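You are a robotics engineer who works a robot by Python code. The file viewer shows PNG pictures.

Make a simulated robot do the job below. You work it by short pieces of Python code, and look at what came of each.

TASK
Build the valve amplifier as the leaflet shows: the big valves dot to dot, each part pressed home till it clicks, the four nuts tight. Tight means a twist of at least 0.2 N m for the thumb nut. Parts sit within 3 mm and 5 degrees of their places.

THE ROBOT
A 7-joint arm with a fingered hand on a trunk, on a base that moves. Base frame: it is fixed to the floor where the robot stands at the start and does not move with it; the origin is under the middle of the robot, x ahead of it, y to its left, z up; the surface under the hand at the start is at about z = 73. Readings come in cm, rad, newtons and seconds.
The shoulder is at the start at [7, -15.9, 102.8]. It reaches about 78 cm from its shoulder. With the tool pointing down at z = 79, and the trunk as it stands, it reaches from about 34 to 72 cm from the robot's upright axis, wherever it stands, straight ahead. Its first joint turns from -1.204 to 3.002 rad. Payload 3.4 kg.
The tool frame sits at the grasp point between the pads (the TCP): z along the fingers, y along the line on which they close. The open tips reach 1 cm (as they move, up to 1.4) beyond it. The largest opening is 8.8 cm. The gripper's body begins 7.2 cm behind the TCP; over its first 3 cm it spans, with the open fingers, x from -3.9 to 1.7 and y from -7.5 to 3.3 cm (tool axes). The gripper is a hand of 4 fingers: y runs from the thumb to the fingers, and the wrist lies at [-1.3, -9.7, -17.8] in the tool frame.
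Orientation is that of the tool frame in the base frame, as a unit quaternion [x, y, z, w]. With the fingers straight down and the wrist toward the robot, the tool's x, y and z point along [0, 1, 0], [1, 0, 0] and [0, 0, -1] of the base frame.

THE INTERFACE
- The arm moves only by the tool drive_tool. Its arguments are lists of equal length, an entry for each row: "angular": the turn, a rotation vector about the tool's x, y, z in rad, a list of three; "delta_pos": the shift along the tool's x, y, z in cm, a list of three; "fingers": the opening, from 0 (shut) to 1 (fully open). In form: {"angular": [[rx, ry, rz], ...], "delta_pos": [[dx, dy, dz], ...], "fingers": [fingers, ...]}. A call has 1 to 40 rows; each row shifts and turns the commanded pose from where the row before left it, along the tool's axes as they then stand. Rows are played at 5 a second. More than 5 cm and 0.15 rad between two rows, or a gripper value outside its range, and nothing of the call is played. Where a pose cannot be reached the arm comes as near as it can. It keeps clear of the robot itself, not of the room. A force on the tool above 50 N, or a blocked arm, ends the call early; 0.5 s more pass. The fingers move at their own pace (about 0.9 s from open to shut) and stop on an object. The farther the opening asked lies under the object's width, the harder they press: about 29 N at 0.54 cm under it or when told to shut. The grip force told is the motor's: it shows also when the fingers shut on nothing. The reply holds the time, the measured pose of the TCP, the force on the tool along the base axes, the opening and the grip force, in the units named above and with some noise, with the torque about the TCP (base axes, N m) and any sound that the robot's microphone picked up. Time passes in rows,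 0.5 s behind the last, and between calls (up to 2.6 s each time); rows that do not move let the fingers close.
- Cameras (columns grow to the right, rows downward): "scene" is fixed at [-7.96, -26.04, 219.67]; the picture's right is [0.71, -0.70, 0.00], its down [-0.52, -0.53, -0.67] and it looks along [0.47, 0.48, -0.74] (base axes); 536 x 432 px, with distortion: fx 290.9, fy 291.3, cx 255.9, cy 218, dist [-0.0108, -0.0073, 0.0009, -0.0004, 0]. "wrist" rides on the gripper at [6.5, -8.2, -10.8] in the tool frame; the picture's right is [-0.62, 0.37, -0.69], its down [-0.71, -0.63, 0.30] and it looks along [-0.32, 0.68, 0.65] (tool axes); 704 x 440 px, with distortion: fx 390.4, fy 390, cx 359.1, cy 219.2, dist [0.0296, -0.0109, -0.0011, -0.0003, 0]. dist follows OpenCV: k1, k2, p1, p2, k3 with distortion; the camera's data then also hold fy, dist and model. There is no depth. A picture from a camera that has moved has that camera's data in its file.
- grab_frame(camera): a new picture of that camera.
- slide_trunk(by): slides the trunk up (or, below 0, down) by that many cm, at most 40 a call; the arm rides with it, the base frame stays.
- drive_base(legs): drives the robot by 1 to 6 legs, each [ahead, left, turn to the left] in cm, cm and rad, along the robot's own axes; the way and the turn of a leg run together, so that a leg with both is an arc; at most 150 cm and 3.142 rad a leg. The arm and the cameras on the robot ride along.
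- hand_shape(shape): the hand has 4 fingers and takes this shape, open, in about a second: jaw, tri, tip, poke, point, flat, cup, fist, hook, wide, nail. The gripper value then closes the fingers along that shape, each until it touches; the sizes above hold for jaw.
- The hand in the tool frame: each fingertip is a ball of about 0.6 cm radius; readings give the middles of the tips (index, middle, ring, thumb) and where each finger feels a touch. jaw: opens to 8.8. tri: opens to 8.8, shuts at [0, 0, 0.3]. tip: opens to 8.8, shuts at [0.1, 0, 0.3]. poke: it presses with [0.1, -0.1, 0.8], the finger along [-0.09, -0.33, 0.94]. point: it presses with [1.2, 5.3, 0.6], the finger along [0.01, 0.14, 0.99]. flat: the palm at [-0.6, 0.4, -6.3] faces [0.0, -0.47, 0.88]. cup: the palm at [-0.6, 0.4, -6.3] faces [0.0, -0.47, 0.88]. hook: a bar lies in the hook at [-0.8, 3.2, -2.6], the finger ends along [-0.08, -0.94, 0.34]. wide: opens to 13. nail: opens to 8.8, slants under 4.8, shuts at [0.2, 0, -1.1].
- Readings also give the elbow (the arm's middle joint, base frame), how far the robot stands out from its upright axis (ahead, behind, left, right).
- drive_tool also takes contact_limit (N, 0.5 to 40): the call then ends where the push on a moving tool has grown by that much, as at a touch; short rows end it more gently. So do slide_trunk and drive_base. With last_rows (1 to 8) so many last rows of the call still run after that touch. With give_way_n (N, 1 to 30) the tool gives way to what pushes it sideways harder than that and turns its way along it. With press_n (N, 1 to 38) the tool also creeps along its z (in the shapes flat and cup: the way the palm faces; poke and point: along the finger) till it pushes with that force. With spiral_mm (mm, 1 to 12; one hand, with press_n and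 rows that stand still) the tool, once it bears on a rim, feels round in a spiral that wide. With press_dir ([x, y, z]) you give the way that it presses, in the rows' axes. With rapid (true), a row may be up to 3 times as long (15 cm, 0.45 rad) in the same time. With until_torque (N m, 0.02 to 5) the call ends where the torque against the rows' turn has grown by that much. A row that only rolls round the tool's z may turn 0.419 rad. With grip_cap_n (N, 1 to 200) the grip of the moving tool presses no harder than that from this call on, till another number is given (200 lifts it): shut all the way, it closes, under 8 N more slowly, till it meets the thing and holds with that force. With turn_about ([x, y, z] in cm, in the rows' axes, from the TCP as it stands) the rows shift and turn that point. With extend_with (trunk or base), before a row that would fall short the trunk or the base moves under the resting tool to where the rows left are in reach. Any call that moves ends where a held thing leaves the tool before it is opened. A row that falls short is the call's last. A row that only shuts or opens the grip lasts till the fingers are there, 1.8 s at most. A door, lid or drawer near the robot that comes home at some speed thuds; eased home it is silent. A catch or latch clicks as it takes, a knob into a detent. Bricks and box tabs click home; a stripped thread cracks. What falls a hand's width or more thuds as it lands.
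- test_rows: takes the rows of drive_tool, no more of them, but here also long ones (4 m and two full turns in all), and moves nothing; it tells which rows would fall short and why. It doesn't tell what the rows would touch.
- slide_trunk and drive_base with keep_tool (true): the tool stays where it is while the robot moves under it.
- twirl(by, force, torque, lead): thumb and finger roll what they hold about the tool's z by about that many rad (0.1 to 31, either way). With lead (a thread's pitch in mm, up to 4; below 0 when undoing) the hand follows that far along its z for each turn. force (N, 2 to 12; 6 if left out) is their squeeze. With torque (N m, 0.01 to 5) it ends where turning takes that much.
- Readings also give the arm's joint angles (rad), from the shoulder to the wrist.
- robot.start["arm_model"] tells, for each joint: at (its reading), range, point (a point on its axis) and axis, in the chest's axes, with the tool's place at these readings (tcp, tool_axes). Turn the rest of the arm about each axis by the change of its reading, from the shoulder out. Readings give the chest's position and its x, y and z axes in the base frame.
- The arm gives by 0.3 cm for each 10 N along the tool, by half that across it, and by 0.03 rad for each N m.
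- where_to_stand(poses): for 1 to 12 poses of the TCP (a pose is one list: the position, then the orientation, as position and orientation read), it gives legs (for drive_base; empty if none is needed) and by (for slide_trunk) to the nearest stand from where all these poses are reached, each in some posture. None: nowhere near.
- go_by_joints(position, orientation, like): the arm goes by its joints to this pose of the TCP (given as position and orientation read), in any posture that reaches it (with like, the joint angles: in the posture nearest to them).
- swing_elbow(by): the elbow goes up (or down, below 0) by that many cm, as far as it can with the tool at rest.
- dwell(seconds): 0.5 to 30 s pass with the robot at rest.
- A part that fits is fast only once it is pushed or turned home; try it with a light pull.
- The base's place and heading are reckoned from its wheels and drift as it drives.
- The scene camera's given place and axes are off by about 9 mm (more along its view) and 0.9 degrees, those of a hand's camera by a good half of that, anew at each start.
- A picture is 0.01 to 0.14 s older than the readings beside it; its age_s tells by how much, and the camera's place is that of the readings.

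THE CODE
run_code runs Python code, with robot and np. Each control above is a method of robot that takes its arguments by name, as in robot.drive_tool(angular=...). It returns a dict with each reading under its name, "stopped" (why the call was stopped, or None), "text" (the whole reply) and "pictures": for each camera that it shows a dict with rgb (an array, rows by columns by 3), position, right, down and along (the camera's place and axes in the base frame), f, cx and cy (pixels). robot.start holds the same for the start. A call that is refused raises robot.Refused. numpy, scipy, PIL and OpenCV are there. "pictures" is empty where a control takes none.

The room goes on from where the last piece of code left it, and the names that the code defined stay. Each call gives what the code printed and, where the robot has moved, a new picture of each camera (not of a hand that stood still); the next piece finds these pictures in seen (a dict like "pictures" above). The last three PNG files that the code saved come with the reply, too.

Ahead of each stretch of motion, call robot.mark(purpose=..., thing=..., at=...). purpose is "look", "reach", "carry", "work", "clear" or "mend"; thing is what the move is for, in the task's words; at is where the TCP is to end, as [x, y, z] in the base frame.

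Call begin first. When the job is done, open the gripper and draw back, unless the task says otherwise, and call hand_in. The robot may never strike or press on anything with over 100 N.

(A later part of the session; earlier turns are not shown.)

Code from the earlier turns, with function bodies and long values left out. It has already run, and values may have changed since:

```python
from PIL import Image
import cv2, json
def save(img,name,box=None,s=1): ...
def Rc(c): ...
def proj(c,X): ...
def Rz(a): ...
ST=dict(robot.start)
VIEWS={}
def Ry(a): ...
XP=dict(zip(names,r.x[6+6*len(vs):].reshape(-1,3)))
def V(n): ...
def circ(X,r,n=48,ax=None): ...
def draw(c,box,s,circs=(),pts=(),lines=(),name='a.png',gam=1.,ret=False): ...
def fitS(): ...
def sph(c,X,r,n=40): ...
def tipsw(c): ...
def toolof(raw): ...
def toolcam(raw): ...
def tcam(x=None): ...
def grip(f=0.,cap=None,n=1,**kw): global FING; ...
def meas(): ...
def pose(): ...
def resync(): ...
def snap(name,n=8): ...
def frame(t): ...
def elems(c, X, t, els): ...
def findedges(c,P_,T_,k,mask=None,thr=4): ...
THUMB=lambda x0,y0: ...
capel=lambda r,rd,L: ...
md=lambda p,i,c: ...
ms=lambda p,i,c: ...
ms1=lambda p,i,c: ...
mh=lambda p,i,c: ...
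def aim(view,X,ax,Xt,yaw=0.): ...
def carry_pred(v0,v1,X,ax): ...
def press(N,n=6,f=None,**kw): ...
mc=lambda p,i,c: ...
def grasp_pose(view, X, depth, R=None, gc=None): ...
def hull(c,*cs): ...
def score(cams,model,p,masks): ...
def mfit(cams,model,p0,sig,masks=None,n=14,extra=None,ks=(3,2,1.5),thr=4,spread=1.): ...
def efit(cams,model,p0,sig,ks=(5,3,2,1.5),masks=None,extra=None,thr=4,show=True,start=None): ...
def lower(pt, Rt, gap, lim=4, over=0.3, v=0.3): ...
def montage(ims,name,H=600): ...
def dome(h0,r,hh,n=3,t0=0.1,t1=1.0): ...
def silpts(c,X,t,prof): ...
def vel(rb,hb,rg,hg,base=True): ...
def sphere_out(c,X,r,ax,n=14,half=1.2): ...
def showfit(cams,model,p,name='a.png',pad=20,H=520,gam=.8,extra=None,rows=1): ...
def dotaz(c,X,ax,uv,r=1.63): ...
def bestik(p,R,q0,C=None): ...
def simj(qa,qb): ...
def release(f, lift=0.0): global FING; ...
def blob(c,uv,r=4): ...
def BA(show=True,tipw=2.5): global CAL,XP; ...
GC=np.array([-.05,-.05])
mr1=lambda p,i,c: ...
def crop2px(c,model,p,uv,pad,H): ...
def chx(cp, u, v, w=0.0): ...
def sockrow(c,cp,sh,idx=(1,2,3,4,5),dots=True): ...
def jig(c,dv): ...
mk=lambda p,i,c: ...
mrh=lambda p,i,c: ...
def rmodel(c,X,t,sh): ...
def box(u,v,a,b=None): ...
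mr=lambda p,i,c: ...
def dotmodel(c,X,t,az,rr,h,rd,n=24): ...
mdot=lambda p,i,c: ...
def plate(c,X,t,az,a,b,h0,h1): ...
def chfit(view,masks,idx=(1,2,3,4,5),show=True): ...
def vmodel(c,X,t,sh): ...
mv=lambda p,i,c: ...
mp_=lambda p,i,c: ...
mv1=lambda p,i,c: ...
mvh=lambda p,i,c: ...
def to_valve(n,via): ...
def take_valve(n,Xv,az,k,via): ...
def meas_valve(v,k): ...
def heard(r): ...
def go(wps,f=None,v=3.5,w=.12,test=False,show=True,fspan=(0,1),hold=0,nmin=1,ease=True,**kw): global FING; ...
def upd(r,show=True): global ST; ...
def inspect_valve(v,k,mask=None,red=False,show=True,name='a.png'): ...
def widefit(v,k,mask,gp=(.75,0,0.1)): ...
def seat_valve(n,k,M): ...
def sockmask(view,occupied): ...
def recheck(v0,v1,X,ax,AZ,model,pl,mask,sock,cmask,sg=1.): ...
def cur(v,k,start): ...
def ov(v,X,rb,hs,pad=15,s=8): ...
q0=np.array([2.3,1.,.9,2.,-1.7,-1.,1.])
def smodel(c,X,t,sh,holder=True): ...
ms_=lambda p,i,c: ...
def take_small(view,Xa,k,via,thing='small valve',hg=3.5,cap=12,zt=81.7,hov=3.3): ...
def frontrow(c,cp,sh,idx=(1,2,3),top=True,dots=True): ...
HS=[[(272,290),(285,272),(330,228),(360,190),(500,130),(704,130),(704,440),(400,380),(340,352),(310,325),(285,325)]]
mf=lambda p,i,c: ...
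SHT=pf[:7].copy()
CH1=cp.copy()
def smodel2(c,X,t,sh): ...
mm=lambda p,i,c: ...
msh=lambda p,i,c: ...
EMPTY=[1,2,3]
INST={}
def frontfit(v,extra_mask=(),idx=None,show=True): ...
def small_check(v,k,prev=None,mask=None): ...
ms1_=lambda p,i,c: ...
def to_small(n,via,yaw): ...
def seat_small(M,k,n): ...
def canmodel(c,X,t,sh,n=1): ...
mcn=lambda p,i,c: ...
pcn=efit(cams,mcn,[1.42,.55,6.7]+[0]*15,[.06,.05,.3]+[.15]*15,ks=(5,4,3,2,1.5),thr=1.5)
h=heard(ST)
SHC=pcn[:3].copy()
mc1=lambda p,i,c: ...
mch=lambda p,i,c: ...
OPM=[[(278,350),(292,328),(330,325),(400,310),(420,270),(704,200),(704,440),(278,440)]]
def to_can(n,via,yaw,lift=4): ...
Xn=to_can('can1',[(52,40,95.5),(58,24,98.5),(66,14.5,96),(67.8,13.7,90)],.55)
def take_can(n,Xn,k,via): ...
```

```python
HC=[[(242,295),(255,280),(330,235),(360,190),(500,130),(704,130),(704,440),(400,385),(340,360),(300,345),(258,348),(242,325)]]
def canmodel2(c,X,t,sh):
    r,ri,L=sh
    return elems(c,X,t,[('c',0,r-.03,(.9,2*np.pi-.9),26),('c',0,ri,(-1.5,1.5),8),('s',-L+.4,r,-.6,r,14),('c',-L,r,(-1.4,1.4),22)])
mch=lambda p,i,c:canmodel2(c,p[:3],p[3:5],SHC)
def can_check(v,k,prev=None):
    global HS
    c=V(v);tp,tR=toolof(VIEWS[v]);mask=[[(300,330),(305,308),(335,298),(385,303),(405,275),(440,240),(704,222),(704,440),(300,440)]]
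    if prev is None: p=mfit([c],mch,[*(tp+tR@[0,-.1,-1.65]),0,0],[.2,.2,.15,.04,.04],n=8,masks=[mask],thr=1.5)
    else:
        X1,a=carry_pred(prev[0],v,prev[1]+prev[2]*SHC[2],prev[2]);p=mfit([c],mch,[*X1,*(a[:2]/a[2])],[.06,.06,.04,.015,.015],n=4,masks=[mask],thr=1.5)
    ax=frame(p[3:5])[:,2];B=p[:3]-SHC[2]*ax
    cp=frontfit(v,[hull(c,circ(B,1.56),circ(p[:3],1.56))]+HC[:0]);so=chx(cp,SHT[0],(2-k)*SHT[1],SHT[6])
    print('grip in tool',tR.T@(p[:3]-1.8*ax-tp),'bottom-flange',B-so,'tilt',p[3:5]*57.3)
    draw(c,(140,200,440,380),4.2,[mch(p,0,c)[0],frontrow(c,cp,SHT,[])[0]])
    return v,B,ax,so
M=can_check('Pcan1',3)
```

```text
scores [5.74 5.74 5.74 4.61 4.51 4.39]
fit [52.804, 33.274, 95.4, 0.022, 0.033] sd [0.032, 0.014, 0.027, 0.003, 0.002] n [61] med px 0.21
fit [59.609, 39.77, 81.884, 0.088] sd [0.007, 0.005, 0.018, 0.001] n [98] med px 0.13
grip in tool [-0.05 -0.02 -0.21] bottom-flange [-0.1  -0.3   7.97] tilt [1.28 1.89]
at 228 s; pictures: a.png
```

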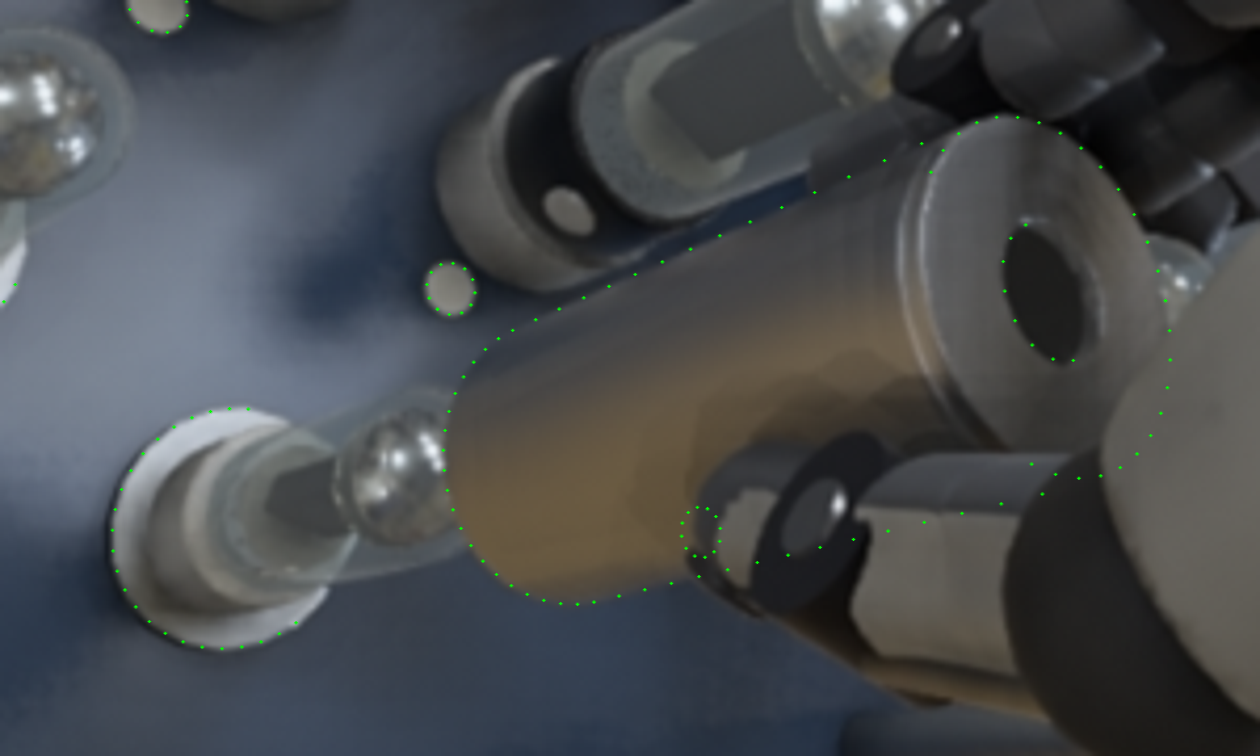

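```python
def can_down(M,k,n):
    v,B,ax,so=M
    pt,Rt=aim(v,B,ax,so+[0,0,6.3]);go([(pt,Rt)],v=.7,w=.04,nmin=2,hold=1);snap('Q'+n)
    v,B,ax,so=M=can_check('Q'+n,k,M);assert np.linalg.norm((B-so)[:2])<.45
    pt,Rt=aim(v,B,ax,so+[0,0,5.9]);robot.mark(purpose='work',thing='screening can',at=(pt-[0,0,5.9]).tolist())
    r=go([(pt,Rt),(pt-[0,0,4.1],Rt)],v=.5,ease=False,contact_limit=3,hold=1);snap('R'+n)
    return can_check('R'+n,k,M)
def can_home(M,k,n):
    v,B,ax,so=M;assert B[2]-so[2]<2.3
    pt,Rt=aim(v,B,ax,so+[0,0,1.5])
    rem=lower(pt,Rt,1.5,lim=4,over=.6,v=.3);h=heard(ST)
    if not h and rem<.75: press(17,7);h=heard(ST)
    snap('S'+n);return h,can_check('S'+n,k,M)
M=can_down(M,3,'can1')
```

```text
t=228.8 p=[52.91, 33.46, 91.68] F=[0.9, -0.1, -0.3] T=[-0.02, 0.0, -0.02] w=1.92 g=18.2
   > touch: [[0.72, 1.2, 0.35], [-0.63, 1.19, 0.35], -, [0.04, -1.46, 0.32]]
   err [ 0.13 -0.1   0.05] [-0.06  0.39  0.28] q [2.433, 0.456, 1.005, 2.222, -1.738, -1.007, 1.71]
scores [5.56 5.56 5.56 5.56]
fit [52.879, 33.474, 93.562, 0.003, 0.001] sd [0.02, 0.009, 0.016, 0.002, 0.001] n [61] med px 0.18
fit [59.675, 39.846, 81.913, 0.087] sd [0.007, 0.005, 0.015, 0.001] n [94] med px 0.15
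grip in tool [-0.04 -0.02 -0.21] bottom-flange [0.06 0.03 6.1 ] tilt [0.15 0.07]
t=231.1 p=[52.84, 33.54, 87.45] F=[0.2, -0.6, -0.7] T=[0.0, 0.03, -0.04] w=1.92 g=18.0
   > touch: [[0.7, 1.17, 0.4], [-0.6, 1.23, 0.25], -, [-0.04, -1.43, 0.36]]
   err [0.13 0.02 0.12] [0.04 0.39 0.12] q [2.346, 0.414, 0.946, 2.246, -1.902, -0.986, 1.847]
scores [6.22 6.22 6.22 6.22]
fit [52.761, 33.546, 89.302, 0.005, 0.004] sd [0.02, 0.009, 0.016, 0.002, 0.001] n [61] med px 0.22
fit [59.549, 39.807, 81.884, 0.088] sd [0.007, 0.006, 0.013, 0.001] n [78] med px 0.15
grip in tool [-0.02 -0.02 -0.21] bottom-flange [0.04 0.13 1.87] tilt [0.27 0.2 ]
at 231 s; pictures: scene, wrist, a.png
```

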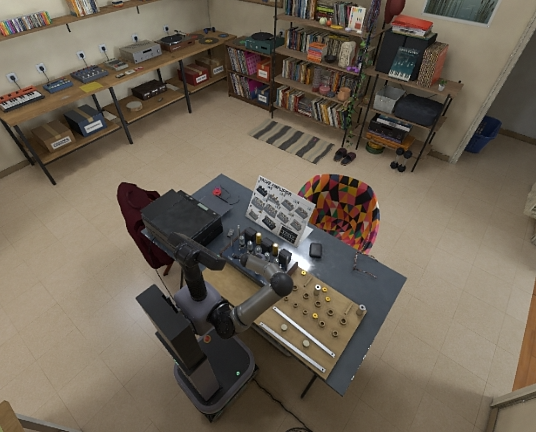

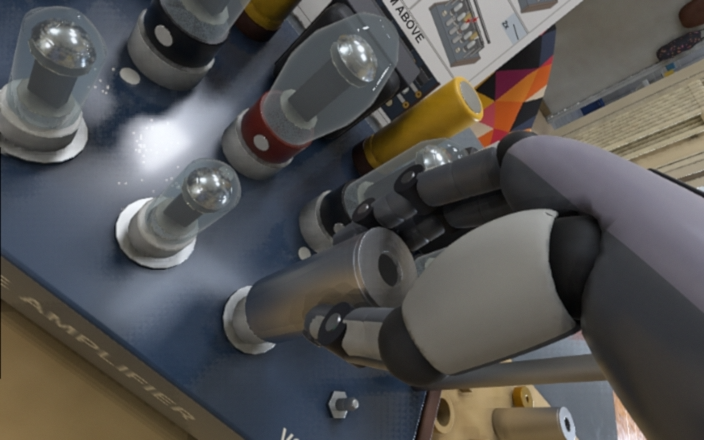

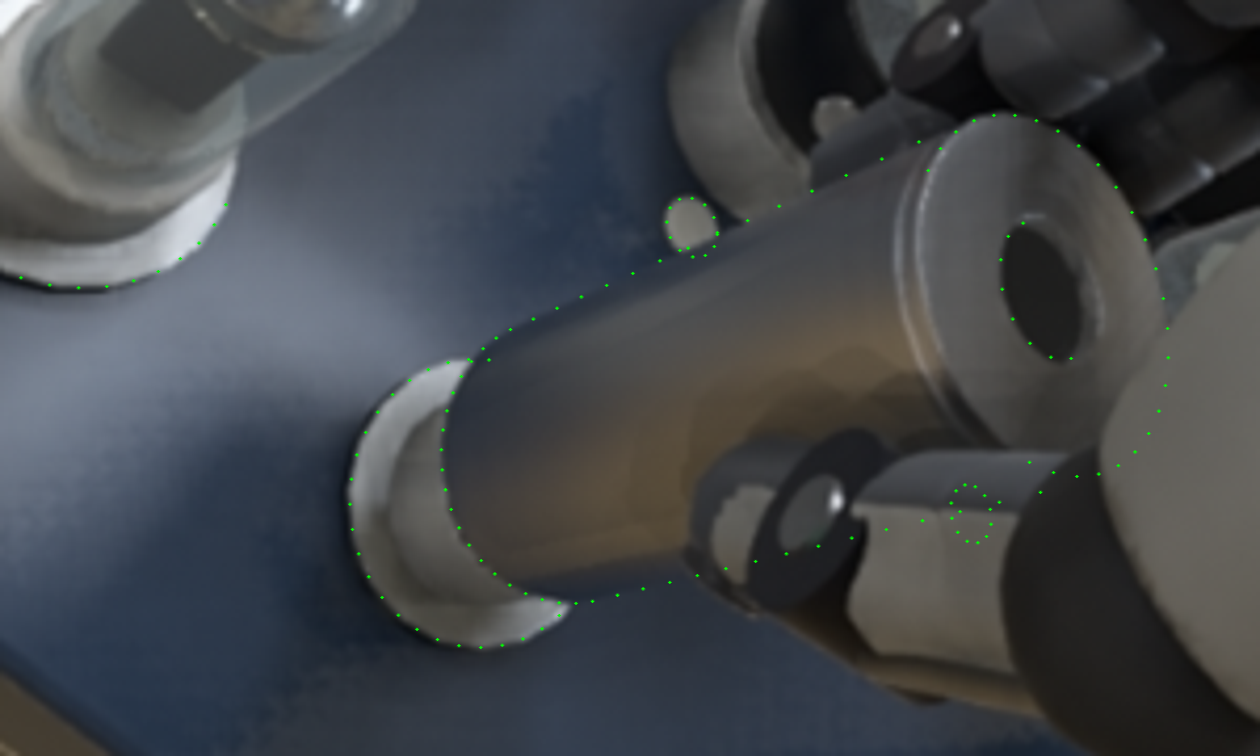

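```python
h,M=can_home(M,3,'can1');print(h)
```

```text
t=233.4 p=[52.73, 33.27, 85.46] F=[-0.6, 0.7, -2.1] T=[0.03, 0.0, -0.02] w=1.92 g=18.2
   > touch: [[0.72, 1.18, 0.33], [-0.43, 1.19, 0.39], -, [0.09, -1.43, 0.28]]
   > heard: snap
   > stopped in row 9: the force on the tool changed by as much as was asked
   err [ 0.08 -0.1   0.59] [0.17 0.34 0.36] q [2.309, 0.401, 0.915, 2.262, -1.991, -0.976, 1.915]
   (resynced)
   left to seat -0.12
scores [6.42 6.39 6.39 6.38]
fit [52.722, 33.334, 87.474, -0.007, 0.006] sd [0.022, 0.009, 0.017, 0.003, 0.001] n [60] med px 0.18
fit [59.588, 39.737, 81.959, 0.086] sd [0.007, 0.006, 0.012, 0.001] n [73] med px 0.15
grip in tool [-0.01 -0.01 -0.2 ] bottom-flange [ 0.06 -0.04 -0.03] tilt [-0.41  0.35]
['heard: snap']
at 233 s; pictures: scene, wrist, a.png
```

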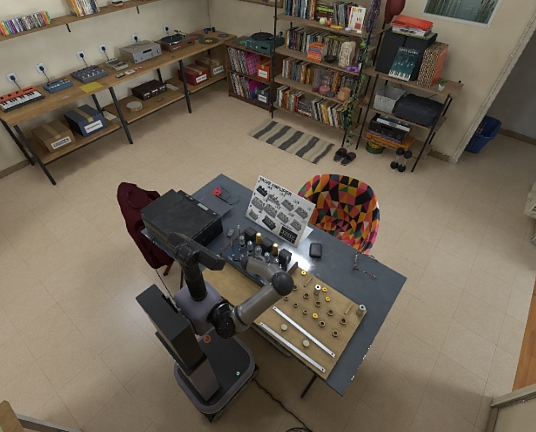

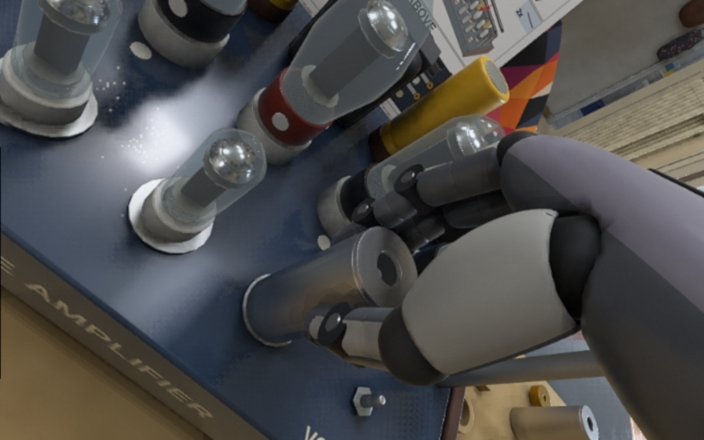

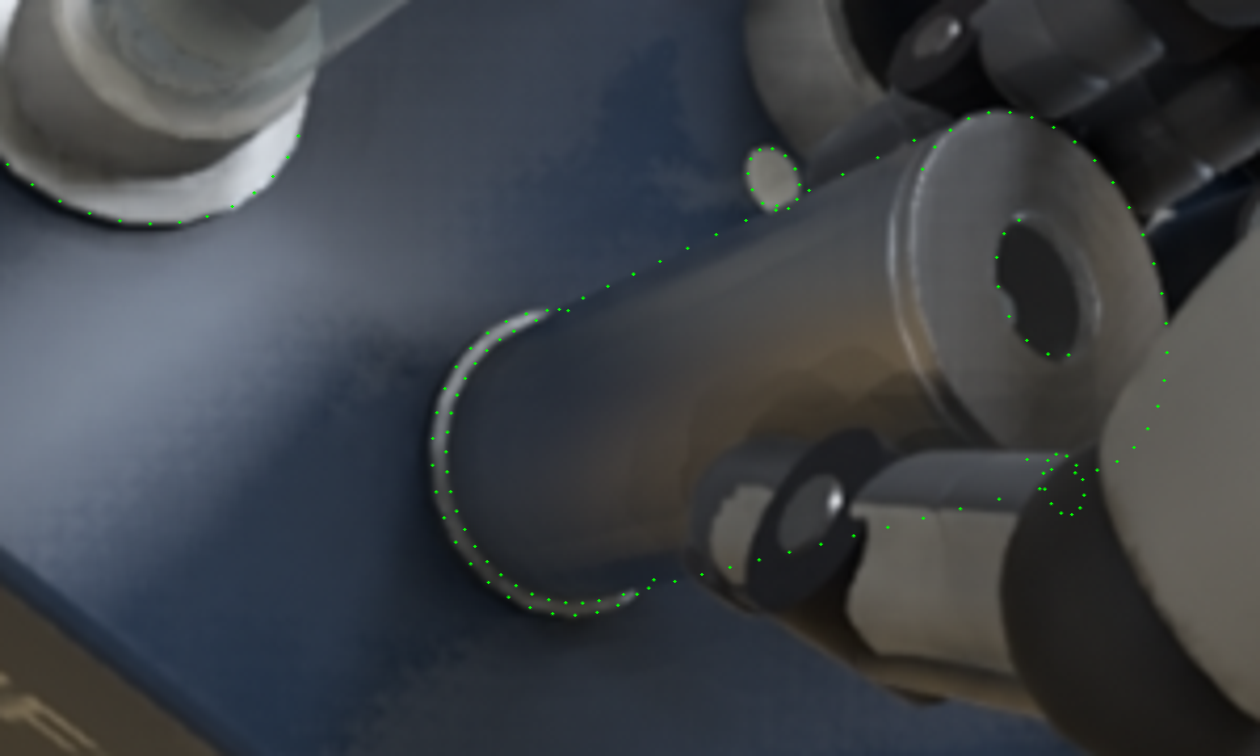

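```python
INST[3]=(1.53,(-1.15,5.7))
robot.mark(purpose='clear',thing='screening can',at=[52.7,33.3,91])
release(.48)
Xn=to_can('can2',[(53,31,96),(58,20,98),(66,6,93),(67.9,3.9,88)],0.)
take_can('can2',Xn,2,[(64,12,100),(58,23,101),(53.2,36,100)])
M=can_check('Pcan2',2)
```

```text
t=234.7 p=[52.74, 33.27, 85.44] F=[-0.6, -0.1, -0.1] T=[-0.01, 0.0, -0.01] w=4.14 g=0.1
   > mean force: [-0.03, 0.67, -0.13]
t=239.0 p=[67.7, 3.81, 84.06] F=[-0.3, 0.8, 1.0] T=[-0.01, 0.02, 0.02] w=5.26 g=0.0
   err [-0.28 -0.01  0.26] [ 0.   -0.16 -0.  ] q [2.217, 1.031, 0.7, 1.702, -1.738, -0.712, 0.756]
scores [5.74 5.74 5.74 5.74 5.74]
fit [67.943, 3.956, 80.854] sd [0.013, 0.009, 0.023] n [91] med px 0.22
t=240.2 p=[68.35, 3.97, 79.4] F=[0.1, 0.6, 0.3] T=[0.01, 0.03, -0.05] w=5.26 g=0.1
   err [-0.09  0.1   0.28] [-0.08 -0.08 -0.  ] q [2.105, 0.977, 0.67, 1.651, -1.82, -0.597, 0.845]
t=242.1 p=[68.35, 3.98, 79.39] F=[-1.0, 0.3, -0.2] T=[-0.03, 0.01, 0.0] w=1.96 g=17.9
   > mean force: [-0.07, 0.03, 0.19]
   > touch: [[0.64, 1.14, 0.29], [-0.46, 1.18, 0.41], -, [0.05, -1.35, 0.32]]
   tips [[0.7, 1.57, 0.28], [-0.66, 1.55, 0.29], [-2.06, -0.67, -5.08], [0.02, -1.7, 0.22]]
t=246.5 p=[52.14, 39.55, 93.56] F=[0.0, 0.3, -0.8] T=[0.0, 0.03, -0.03] w=1.84 g=17.7
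   > touch: [[0.7, 1.23, 0.26], [-0.62, 1.09, 0.21], -, [0.02, -1.38, 0.27]]
   err [-0.14  0.37  0.26] [-0.23 -0.25 -0.54] q [2.503, 0.195, 1.058, 2.042, -1.52, -1.004, 1.698]
scores [5.99 5.98 5.98 5.98 5.87 5.16]
fit [52.217, 39.759, 95.131, 0.035, 0.048] sd [0.03, 0.013, 0.025, 0.003, 0.002] n [63] med px 0.18
fit [59.6, 39.754, 81.824, 0.087] sd [0.007, 0.006, 0.016, 0.001] n [103] med px 0.17
grip in tool [ 0.14 -0.06  0.07] bottom-flange [-0.25  0.32  7.77] tilt [2.   2.76]
at 247 s; pictures: scene, wrist, b.png, a.png
```

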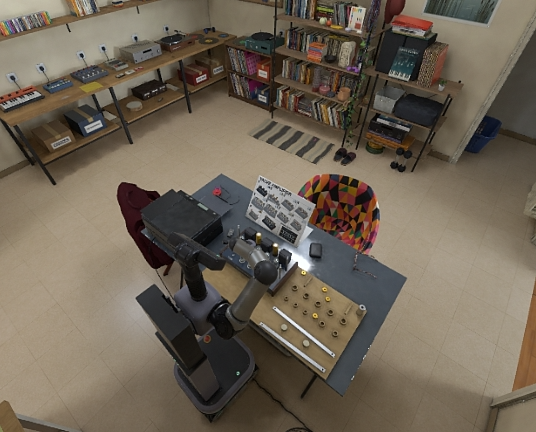

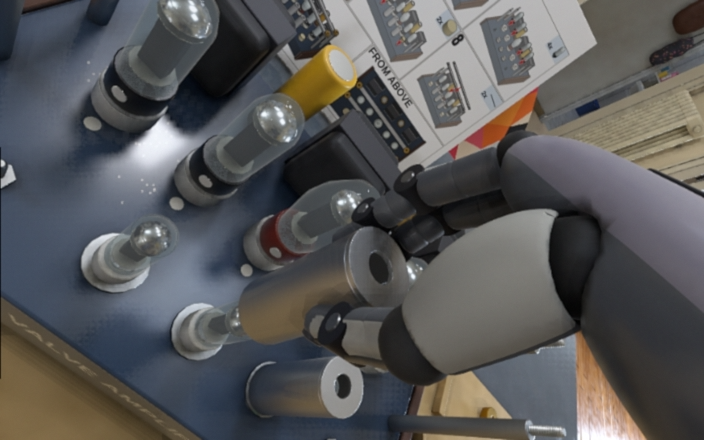

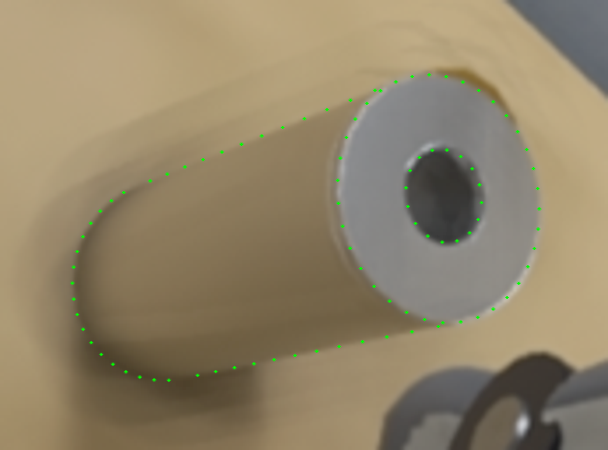

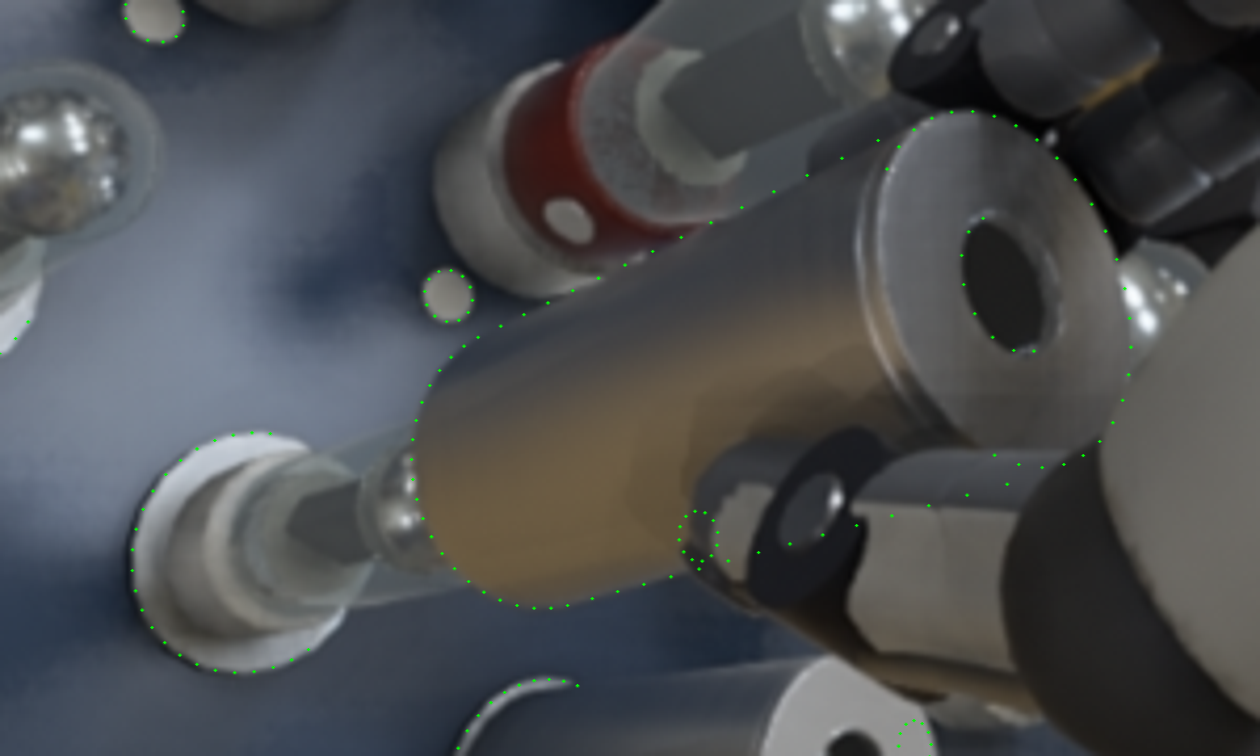

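```python
M=can_down(M,2,'can2');h,M=can_home(M,2,'can2');print(h)
```

```text
t=248.0 p=[52.4, 38.87, 92.05] F=[0.1, 0.5, -0.6] T=[-0.02, -0.02, 0.0] w=1.84 g=17.6
   > touch: [[0.68, 1.2, 0.35], [-0.59, 1.08, 0.34], -, [0.01, -1.42, 0.34]]
   err [0.04 0.25 0.21] [-0.31 -0.08 -0.14] q [2.503, 0.22, 1.009, 2.117, -1.644, -0.935, 1.815]
scores [5.7 5.7 5.7 5.7]
fit [52.314, 38.96, 93.661, 0.0, 0.002] sd [0.02, 0.009, 0.016, 0.002, 0.001] n [61] med px 0.17
fit [59.628, 39.723, 81.845, 0.088] sd [0.007, 0.006, 0.016, 0.001] n [96] med px 0.18
grip in tool [ 0.14 -0.06  0.06] bottom-flange [ 0.05 -0.13  6.27] tilt [0.   0.13]
t=250.4 p=[52.36, 38.87, 87.68] F=[0.3, -0.6, 0.6] T=[0.04, 0.01, 0.0] w=1.87 g=17.8
   > touch: [[0.61, 1.2, 0.33], [-0.57, 1.13, 0.28], -, [-0.17, -1.4, 0.28]]
   err [0.06 0.13 0.31] [-0.1  -0.39 -0.14] q [2.424, 0.162, 0.948, 2.15, -1.819, -0.906, 1.988]
scores [5.98 5.98 5.98 5.98]
fit [52.351, 38.984, 89.419, -0.009, -0.032] sd [0.02, 0.009, 0.016, 0.002, 0.001] n [60] med px 0.26
fit [59.746, 39.796, 81.967, 0.088] sd [0.007, 0.006, 0.013, 0.001] n [79] med px 0.21
grip in tool [ 0.07 -0.09  0.04] bottom-flange [0.04 0.06 1.91] tilt [-0.52 -1.84]
t=252.7 p=[52.36, 39.02, 85.93] F=[-0.6, -1.9, -0.1] T=[0.0, 0.0, -0.02] w=1.9 g=18.0
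   > touch: [[0.56, 1.18, 0.34], [-0.5, 1.13, 0.49], -, [-0.01, -1.57, 0.33]]
   > heard: snap
   > stopped in row 9: the force on the tool changed by as much as was asked
   err [0.05 0.18 1.06] [-0.15 -0.27 -0.07] q [2.393, 0.11, 0.927, 2.128, -1.831, -0.909, 2.004]
   (resynced)
   left to seat 0.15
scores [6.42 6.42 6.39 6.39]
fit [52.25, 39.293, 87.536, -0.005, 0.011] sd [0.021, 0.01, 0.016, 0.003, 0.001] n [63] med px 0.23
fit [59.625, 39.888, 81.952, 0.087] sd [0.007, 0.005, 0.01, 0.001] n [82] med px 0.17
grip in tool [ 0.09 -0.06  0.07] bottom-flange [ 0.03 -0.03  0.03] tilt [-0.29  0.66]
['heard: snap']
at 253 s; pictures: scene, wrist, a.png
```

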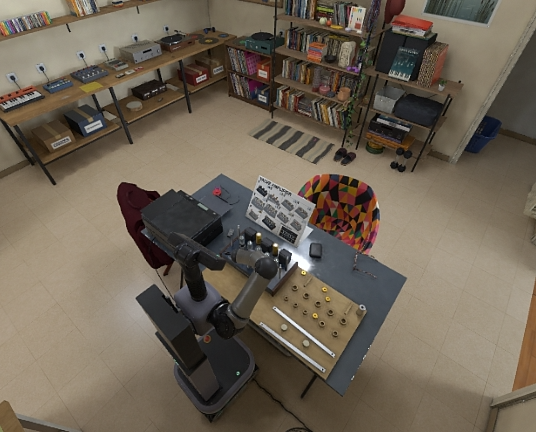

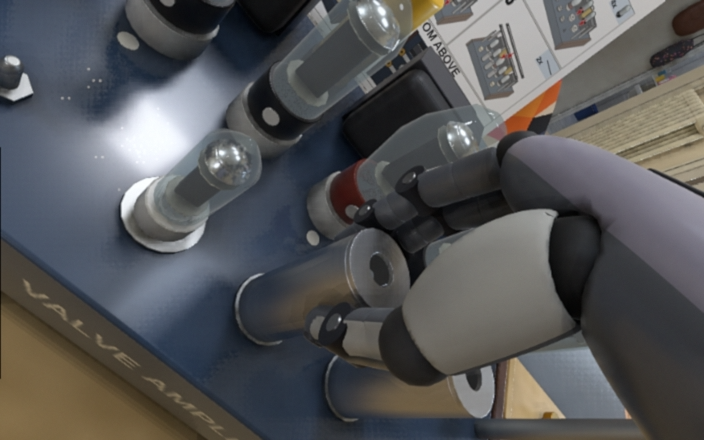

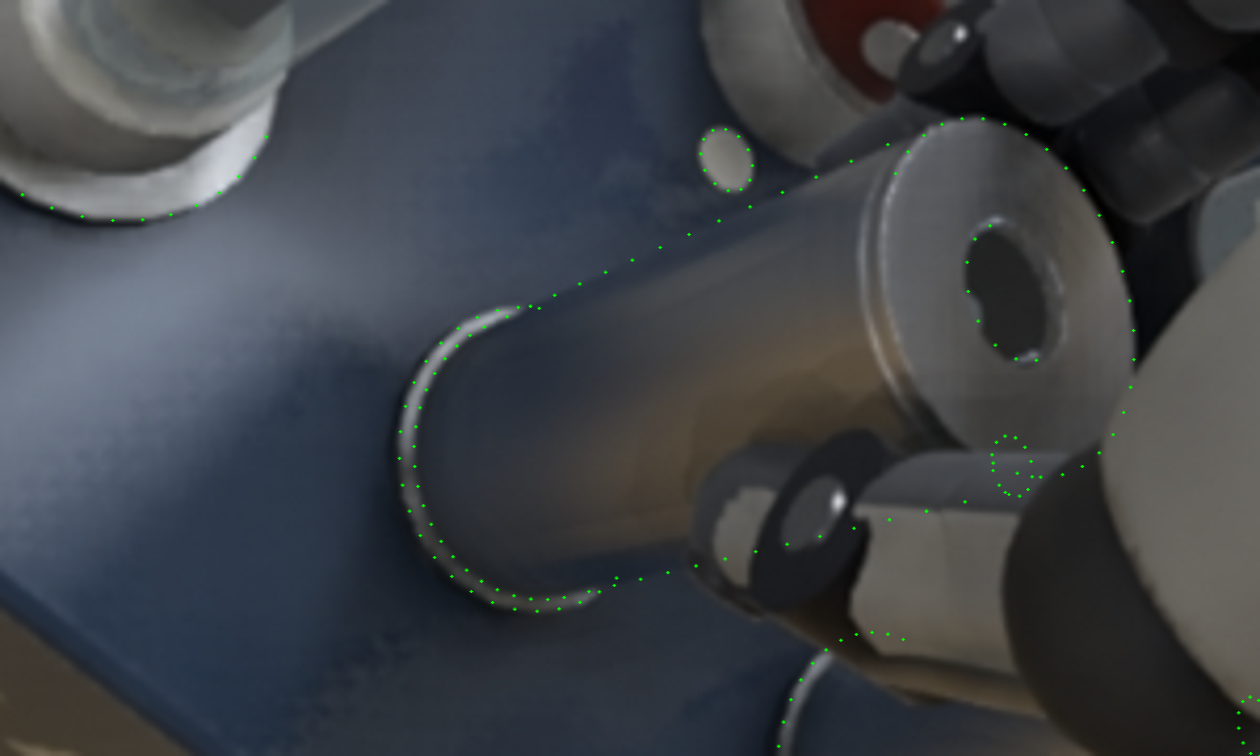

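```python
assert h;INST[2]=(1.53,(-1.15,5.7))
robot.mark(purpose='clear',thing='screening can',at=[52.3,39,91])
release(.48)
p,R=pose();X=XP['can3']
for yaw in (-.5,-.62):
    wp=[(p+[0,0,4],R),((52.6,36,96),Ry(0)),((58,20,98),Ry(-.2)),((68,-5,93),Ry(yaw)),((74,-18,88),Ry(yaw)),((X[0]+.3,X[1]-.3,83.8),Ry(yaw)),((X[0]+.3,X[1]-.3,79),Ry(yaw))]
    print(go(wp,test=True),bestik(wp[-1][0],Ry(yaw),q0))
```

```text
t=254.3 p=[52.36, 39.11, 85.91] F=[-0.8, 0.1, 0.3] T=[0.01, 0.03, 0.0] w=4.21 g=0.1
   > mean force: [-0.46, -0.88, 0.0]
True (array([ 1.62,  0.72,  0.76,  0.4 , -0.9 , -0.69,  0.12]), np.float64(0.018587233837083585))
True (array([ 1.64,  0.72,  0.76,  0.44, -1.06, -0.7 ,  0.36]), np.float64(0.0115047033040253))
at 254 s; pictures: scene, wrist
```

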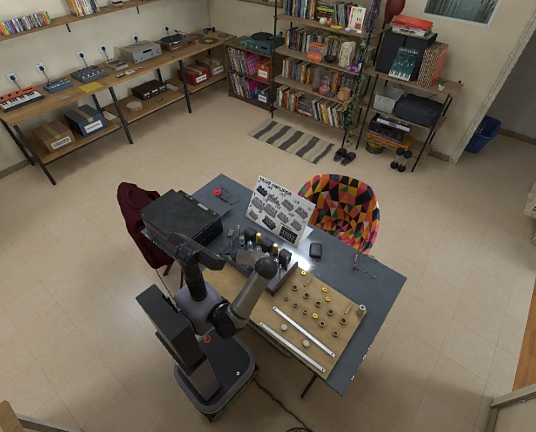

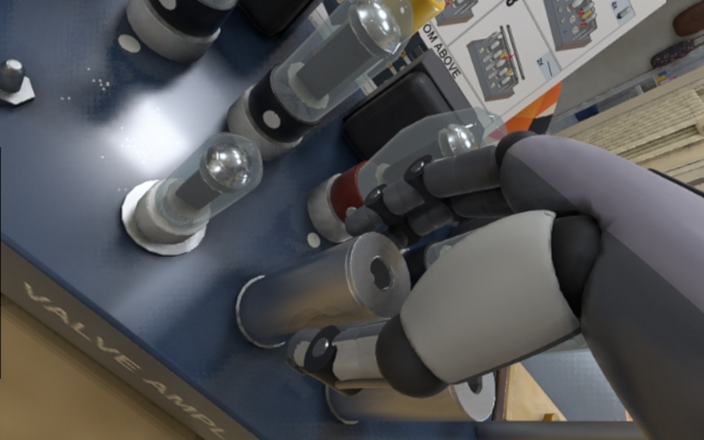

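```python
def grasp_pose(view,X,depth,R=None,gc=None):
    tp,tR=toolof(VIEWS[view]);cp,cR_=VIEWS[view]['cmd'];R=cR_ if R is None else R
    gc=GC if gc is None else gc
    t=np.array(X)-[0,0,depth]-R@np.r_[gc,0];d=t-tp
    n=np.linalg.norm(d[:2]);d[:2]*=(n-min(.3*n,.15))/max(n,1e-6)
    return cp+d,R
Xn=to_can('can3',[(52.6,36,96),(58,20,98),(68,-5,93),(74,-18,88)],-.6)
take_can('can3',Xn,1,[(67,-3,97),(58,20,101),(52.8,40,100)])
M=can_check('Pcan3',1)
```

```text
t=259.0 p=[74.23, -19.18, 83.63] F=[0.4, 0.1, 0.1] T=[-0.01, -0.01, 0.0] w=5.41 g=0.2
   err [-0.22 -0.35 -0.17] [ 0.26  0.01 -0.34] q [1.831, 0.782, 0.707, 0.606, -1.141, -0.756, 0.408]
scores [5.69 5.69 5.69 5.69 5.68]
fit [74.349, -18.716, 80.958] sd [0.006, 0.012, 0.02] n [91] med px 0.27
t=260.3 p=[74.24, -18.73, 79.17] F=[0.0, 0.1, -0.5] T=[-0.01, 0.01, 0.03] w=5.41 g=0.0
   err [-0.38 -0.16 -0.39] [ 0.26  0.01 -0.34] q [1.735, 0.766, 0.698, 0.592, -1.115, -0.672, 0.429]
t=262.2 p=[74.22, -18.75, 79.13] F=[0.2, -0.1, 0.0] T=[-0.02, 0.02, 0.03] w=1.84 g=18.1
   > mean force: [-0.04, 0.13, 0.19]
   > touch: [[0.79, 1.24, 0.43], [-0.49, 0.94, 0.52], -, [0.0, -1.41, 0.15]]
   tips [[0.83, 1.54, 0.44], [-0.87, 1.3, 0.29], [-2.08, -0.63, -4.93], [-0.06, -1.77, 0.12]]
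t=268.5 p=[51.43, 45.03, 92.96] F=[0.7, -0.6, -0.9] T=[-0.02, -0.01, 0.03] w=1.62 g=17.5
   > touch: [[0.83, 1.2, 0.37], [-0.42, 1.02, 0.41], -, [0.14, -1.43, 0.26]]
   err [-0.35  0.08 -0.34] [-0.16 -0.01 -0.21] q [2.524, -0.01, 1.073, 1.902, -1.421, -0.965, 1.728]
scores [5.87 5.87 5.87 5.86 5.86 5.34]
fit [51.277, 45.448, 94.94, 0.0, -0.002] sd [0.03, 0.013, 0.026, 0.003, 0.002] n [62] med px 0.24
fit [59.634, 39.806, 82.01, 0.087] sd [0.013, 0.01, 0.025, 0.001] n [70] med px 0.16
grip in tool [ 0.37 -0.1  -0.09] bottom-flange [-0.48  0.53  7.38] tilt [ 0.01 -0.12]
at 269 s; pictures: scene, wrist, b.png, a.png
```

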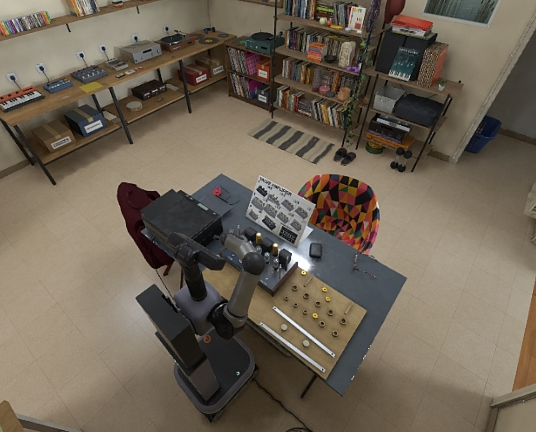

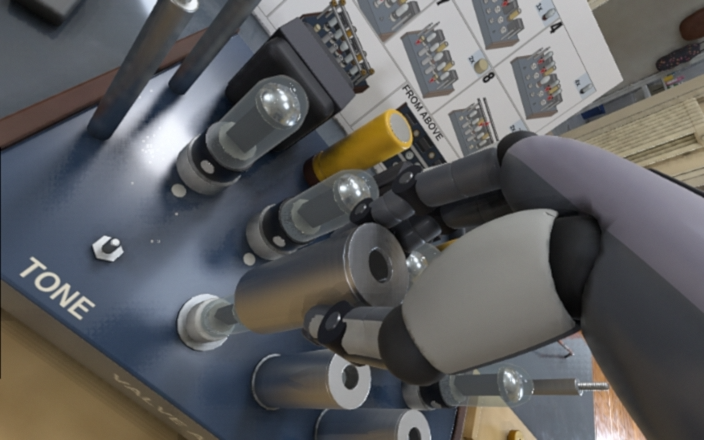

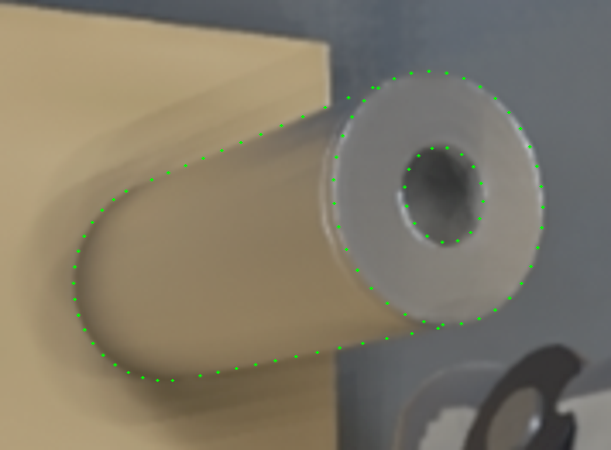

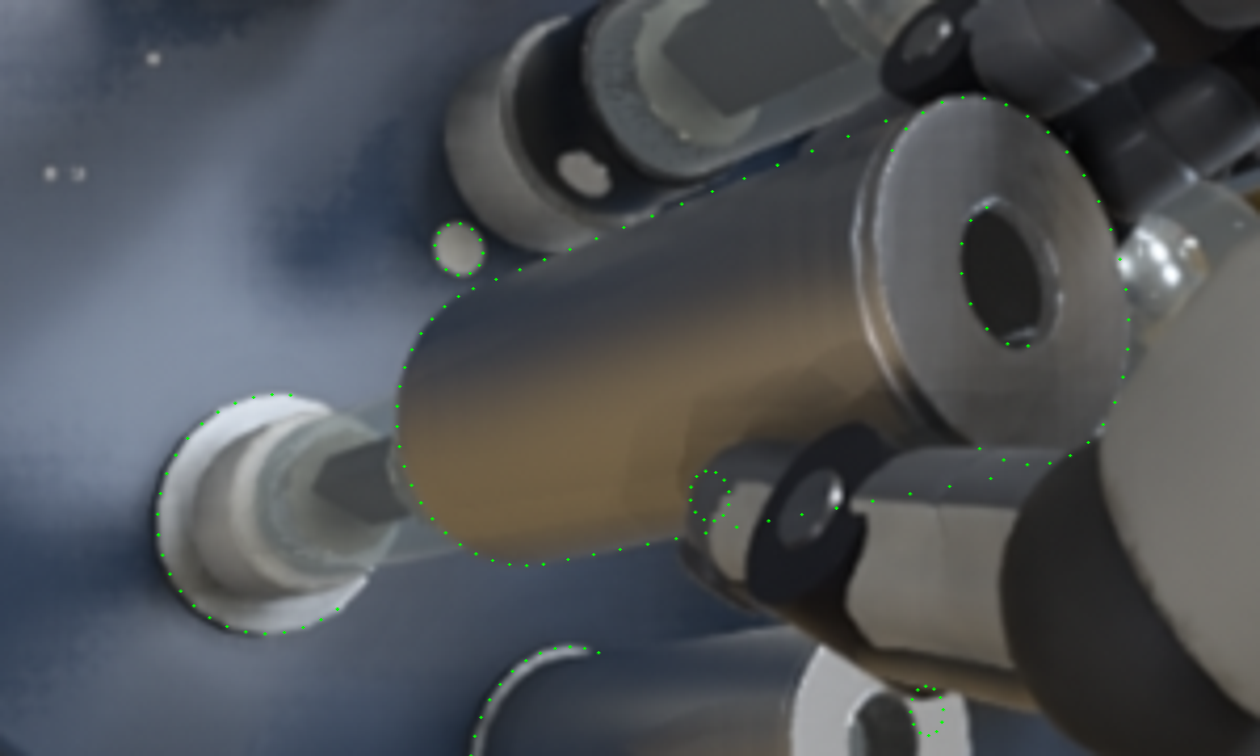

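```python
M=can_down(M,1,'can3');h,M=can_home(M,1,'can3');print(h)
```

```text
t=269.6 p=[52.17, 44.2, 92.09] F=[0.8, -0.7, -0.8] T=[0.03, 0.0, 0.0] w=1.62 g=18.3
   > touch: [[0.72, 1.13, 0.38], [-0.32, 0.99, 0.42], -, [0.13, -1.4, 0.31]]
   err [-0.09 -0.23 -0.13] [-0.04  0.   -0.21] q [2.512, -0.003, 1.042, 1.913, -1.45, -0.939, 1.738]
scores [5.87 5.87 5.87 5.87]
fit [51.856, 44.692, 93.885, 0.0, -0.002] sd [0.019, 0.009, 0.016, 0.002, 0.001] n [62] med px 0.21
fit [59.484, 39.698, 81.807, 0.086] sd [0.011, 0.009, 0.021, 0.001] n [69] med px 0.13
grip in tool [ 0.38 -0.11 -0.11] bottom-flange [ 0.24 -0.12  6.53] tilt [ 0.01 -0.13]
t=272.2 p=[51.88, 44.54, 87.45] F=[0.2, 0.4, -0.1] T=[0.04, 0.04, 0.03] w=1.62 g=17.7
   > touch: [[0.67, 1.19, 0.46], [-0.54, 0.95, 0.36], -, [0.11, -1.55, 0.32]]
   err [-0.14 -0.02 -0.04] [ 0.17 -0.06 -0.21] q [2.457, -0.082, 0.972, 1.943, -1.573, -0.871, 1.892]
scores [6.4 6.4 6.4 6.4]
fit [51.869, 44.876, 89.317, -0.003, 0.014] sd [0.02, 0.009, 0.016, 0.002, 0.001] n [61] med px 0.24
fit [59.655, 39.755, 82.004, 0.086] sd [0.01, 0.009, 0.019, 0.001] n [57] med px 0.14
grip in tool [ 0.34 -0.11 -0.09] bottom-flange [ 0.1  -0.11  1.76] tilt [-0.14  0.81]
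t=274.3 p=[51.88, 44.63, 85.69] F=[0.1, -0.2, -0.3] T=[-0.01, 0.0, -0.03] w=1.64 g=17.7
   > touch: [[0.78, 1.21, 0.41], [-0.48, 1.01, 0.42], -, [-0.12, -1.51, 0.23]]
   > heard: snap
   > stopped in row 8: the force on the tool changed by as much as was asked
   err [-0.05  0.03  0.56] [ 0.08 -0.09 -0.13] q [2.438, -0.113, 0.941, 1.953, -1.628, -0.834, 1.965]
   (resynced)
   left to seat 0.01
scores [6.36 6.31 6.31 6.31]
fit [51.649, 44.919, 87.636, 0.018, 0.003] sd [0.023, 0.01, 0.017, 0.003, 0.002] n [63] med px 0.38
fit [59.532, 39.749, 82.057, 0.086] sd [0.012, 0.009, 0.018, 0.001] n [41] med px 0.12
grip in tool [ 0.3  -0.16 -0.13] bottom-flange [-0.14  0.02  0.03] tilt [1.02 0.18]
['heard: snap']
at 274 s; pictures: scene, wrist, a.png
```

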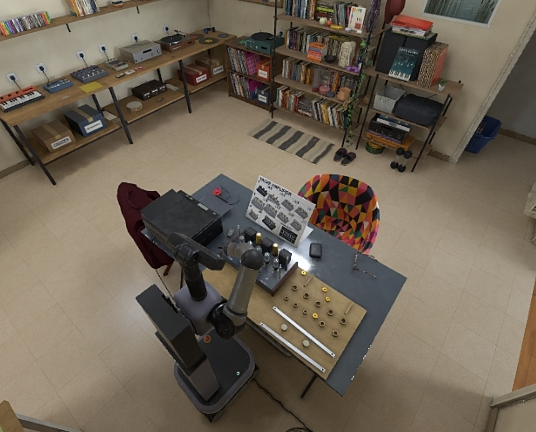

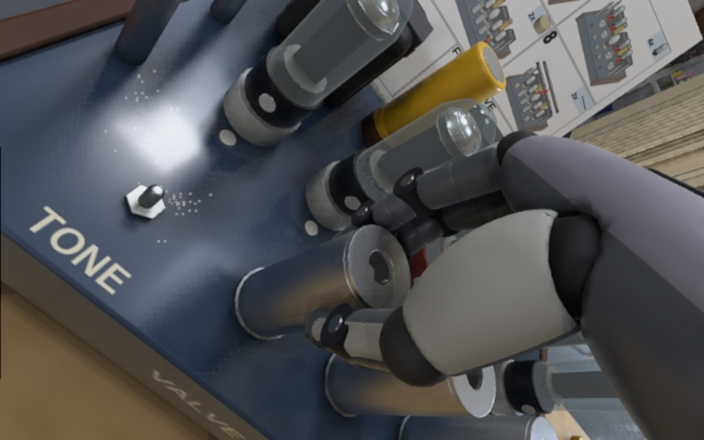

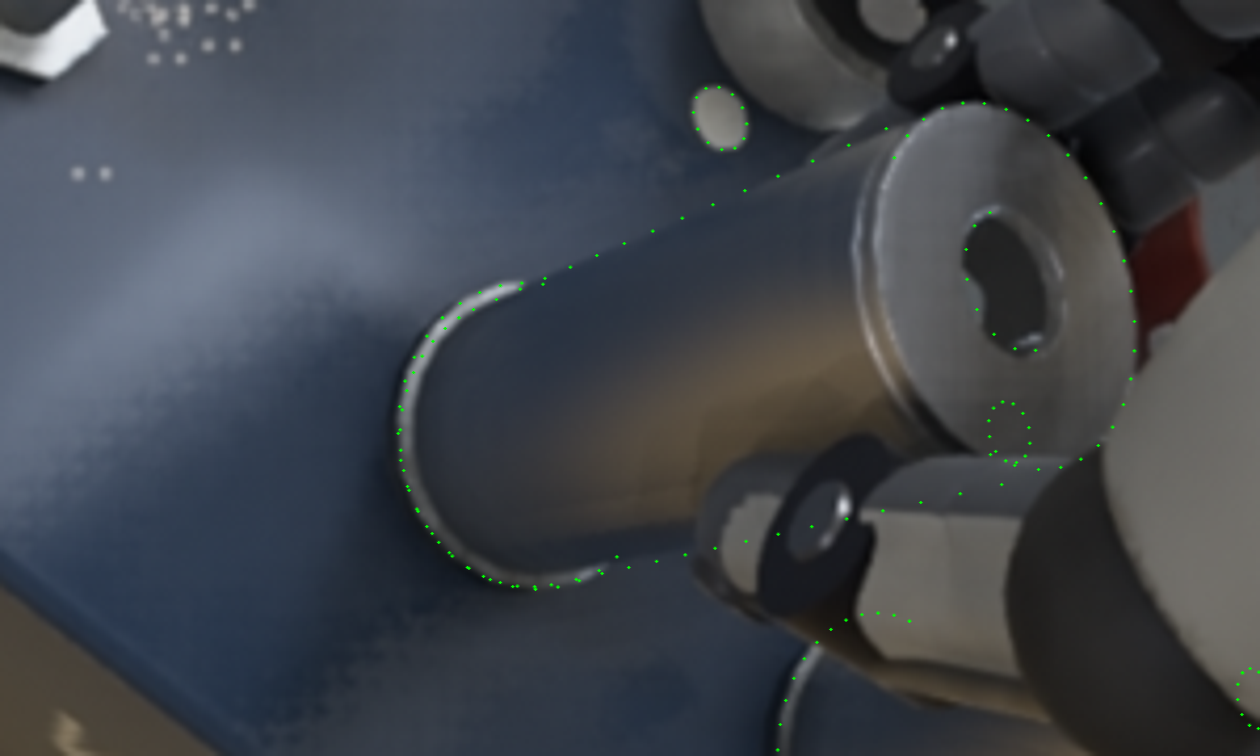

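```python
INST[1]=(1.53,(-1.15,5.7))
def chcam(v,cp):
    c=V(v);o=dict(c);R=Rz(-cp[3]);o['position']=R@(c['position']-cp[:3]);o['right'],o['down'],o['along']=(R@Rc(c)).T;return o
CPV={'Pcan3':[59.634,39.806,82.01,.087],'Rc2':[59.702,39.705,81.941,.086],'PHc':[59.596,39.659,81.881,.087],'PHa':[59.654,39.832,81.873,.088],'Pcan1':[59.609,39.77,81.884,.088],'Scan1':[59.588,39.737,81.959,.086],'Rb':[59.675,39.709,82.048,.087]}
ims=[]
for v,sv in [('Pcan3',1),('Rc2',1),('PHc',1),('Rb',1),('PHa',-1),('Scan1',-1)]:
    c=chcam(v,np.array(CPV[v]));u=proj(c,[-7.4,sv*12.2,-1.]);ims.append(draw(c,(u[0]-28,u[1]-25,u[0]+28,u[1]+25),7,[circ([-7.4,sv*12.2,h_],.3,16) for h_ in (-1.3,0)],ret=True,gam=.7))
Image.fromarray(np.vstack([np.hstack([cv2.resize(i,(392,350)) for i in ims[:3]]),np.hstack([cv2.resize(i,(392,350)) for i in ims[3:]])])).save('c.png')
```

```text
at 274 s; pictures: c.png
```

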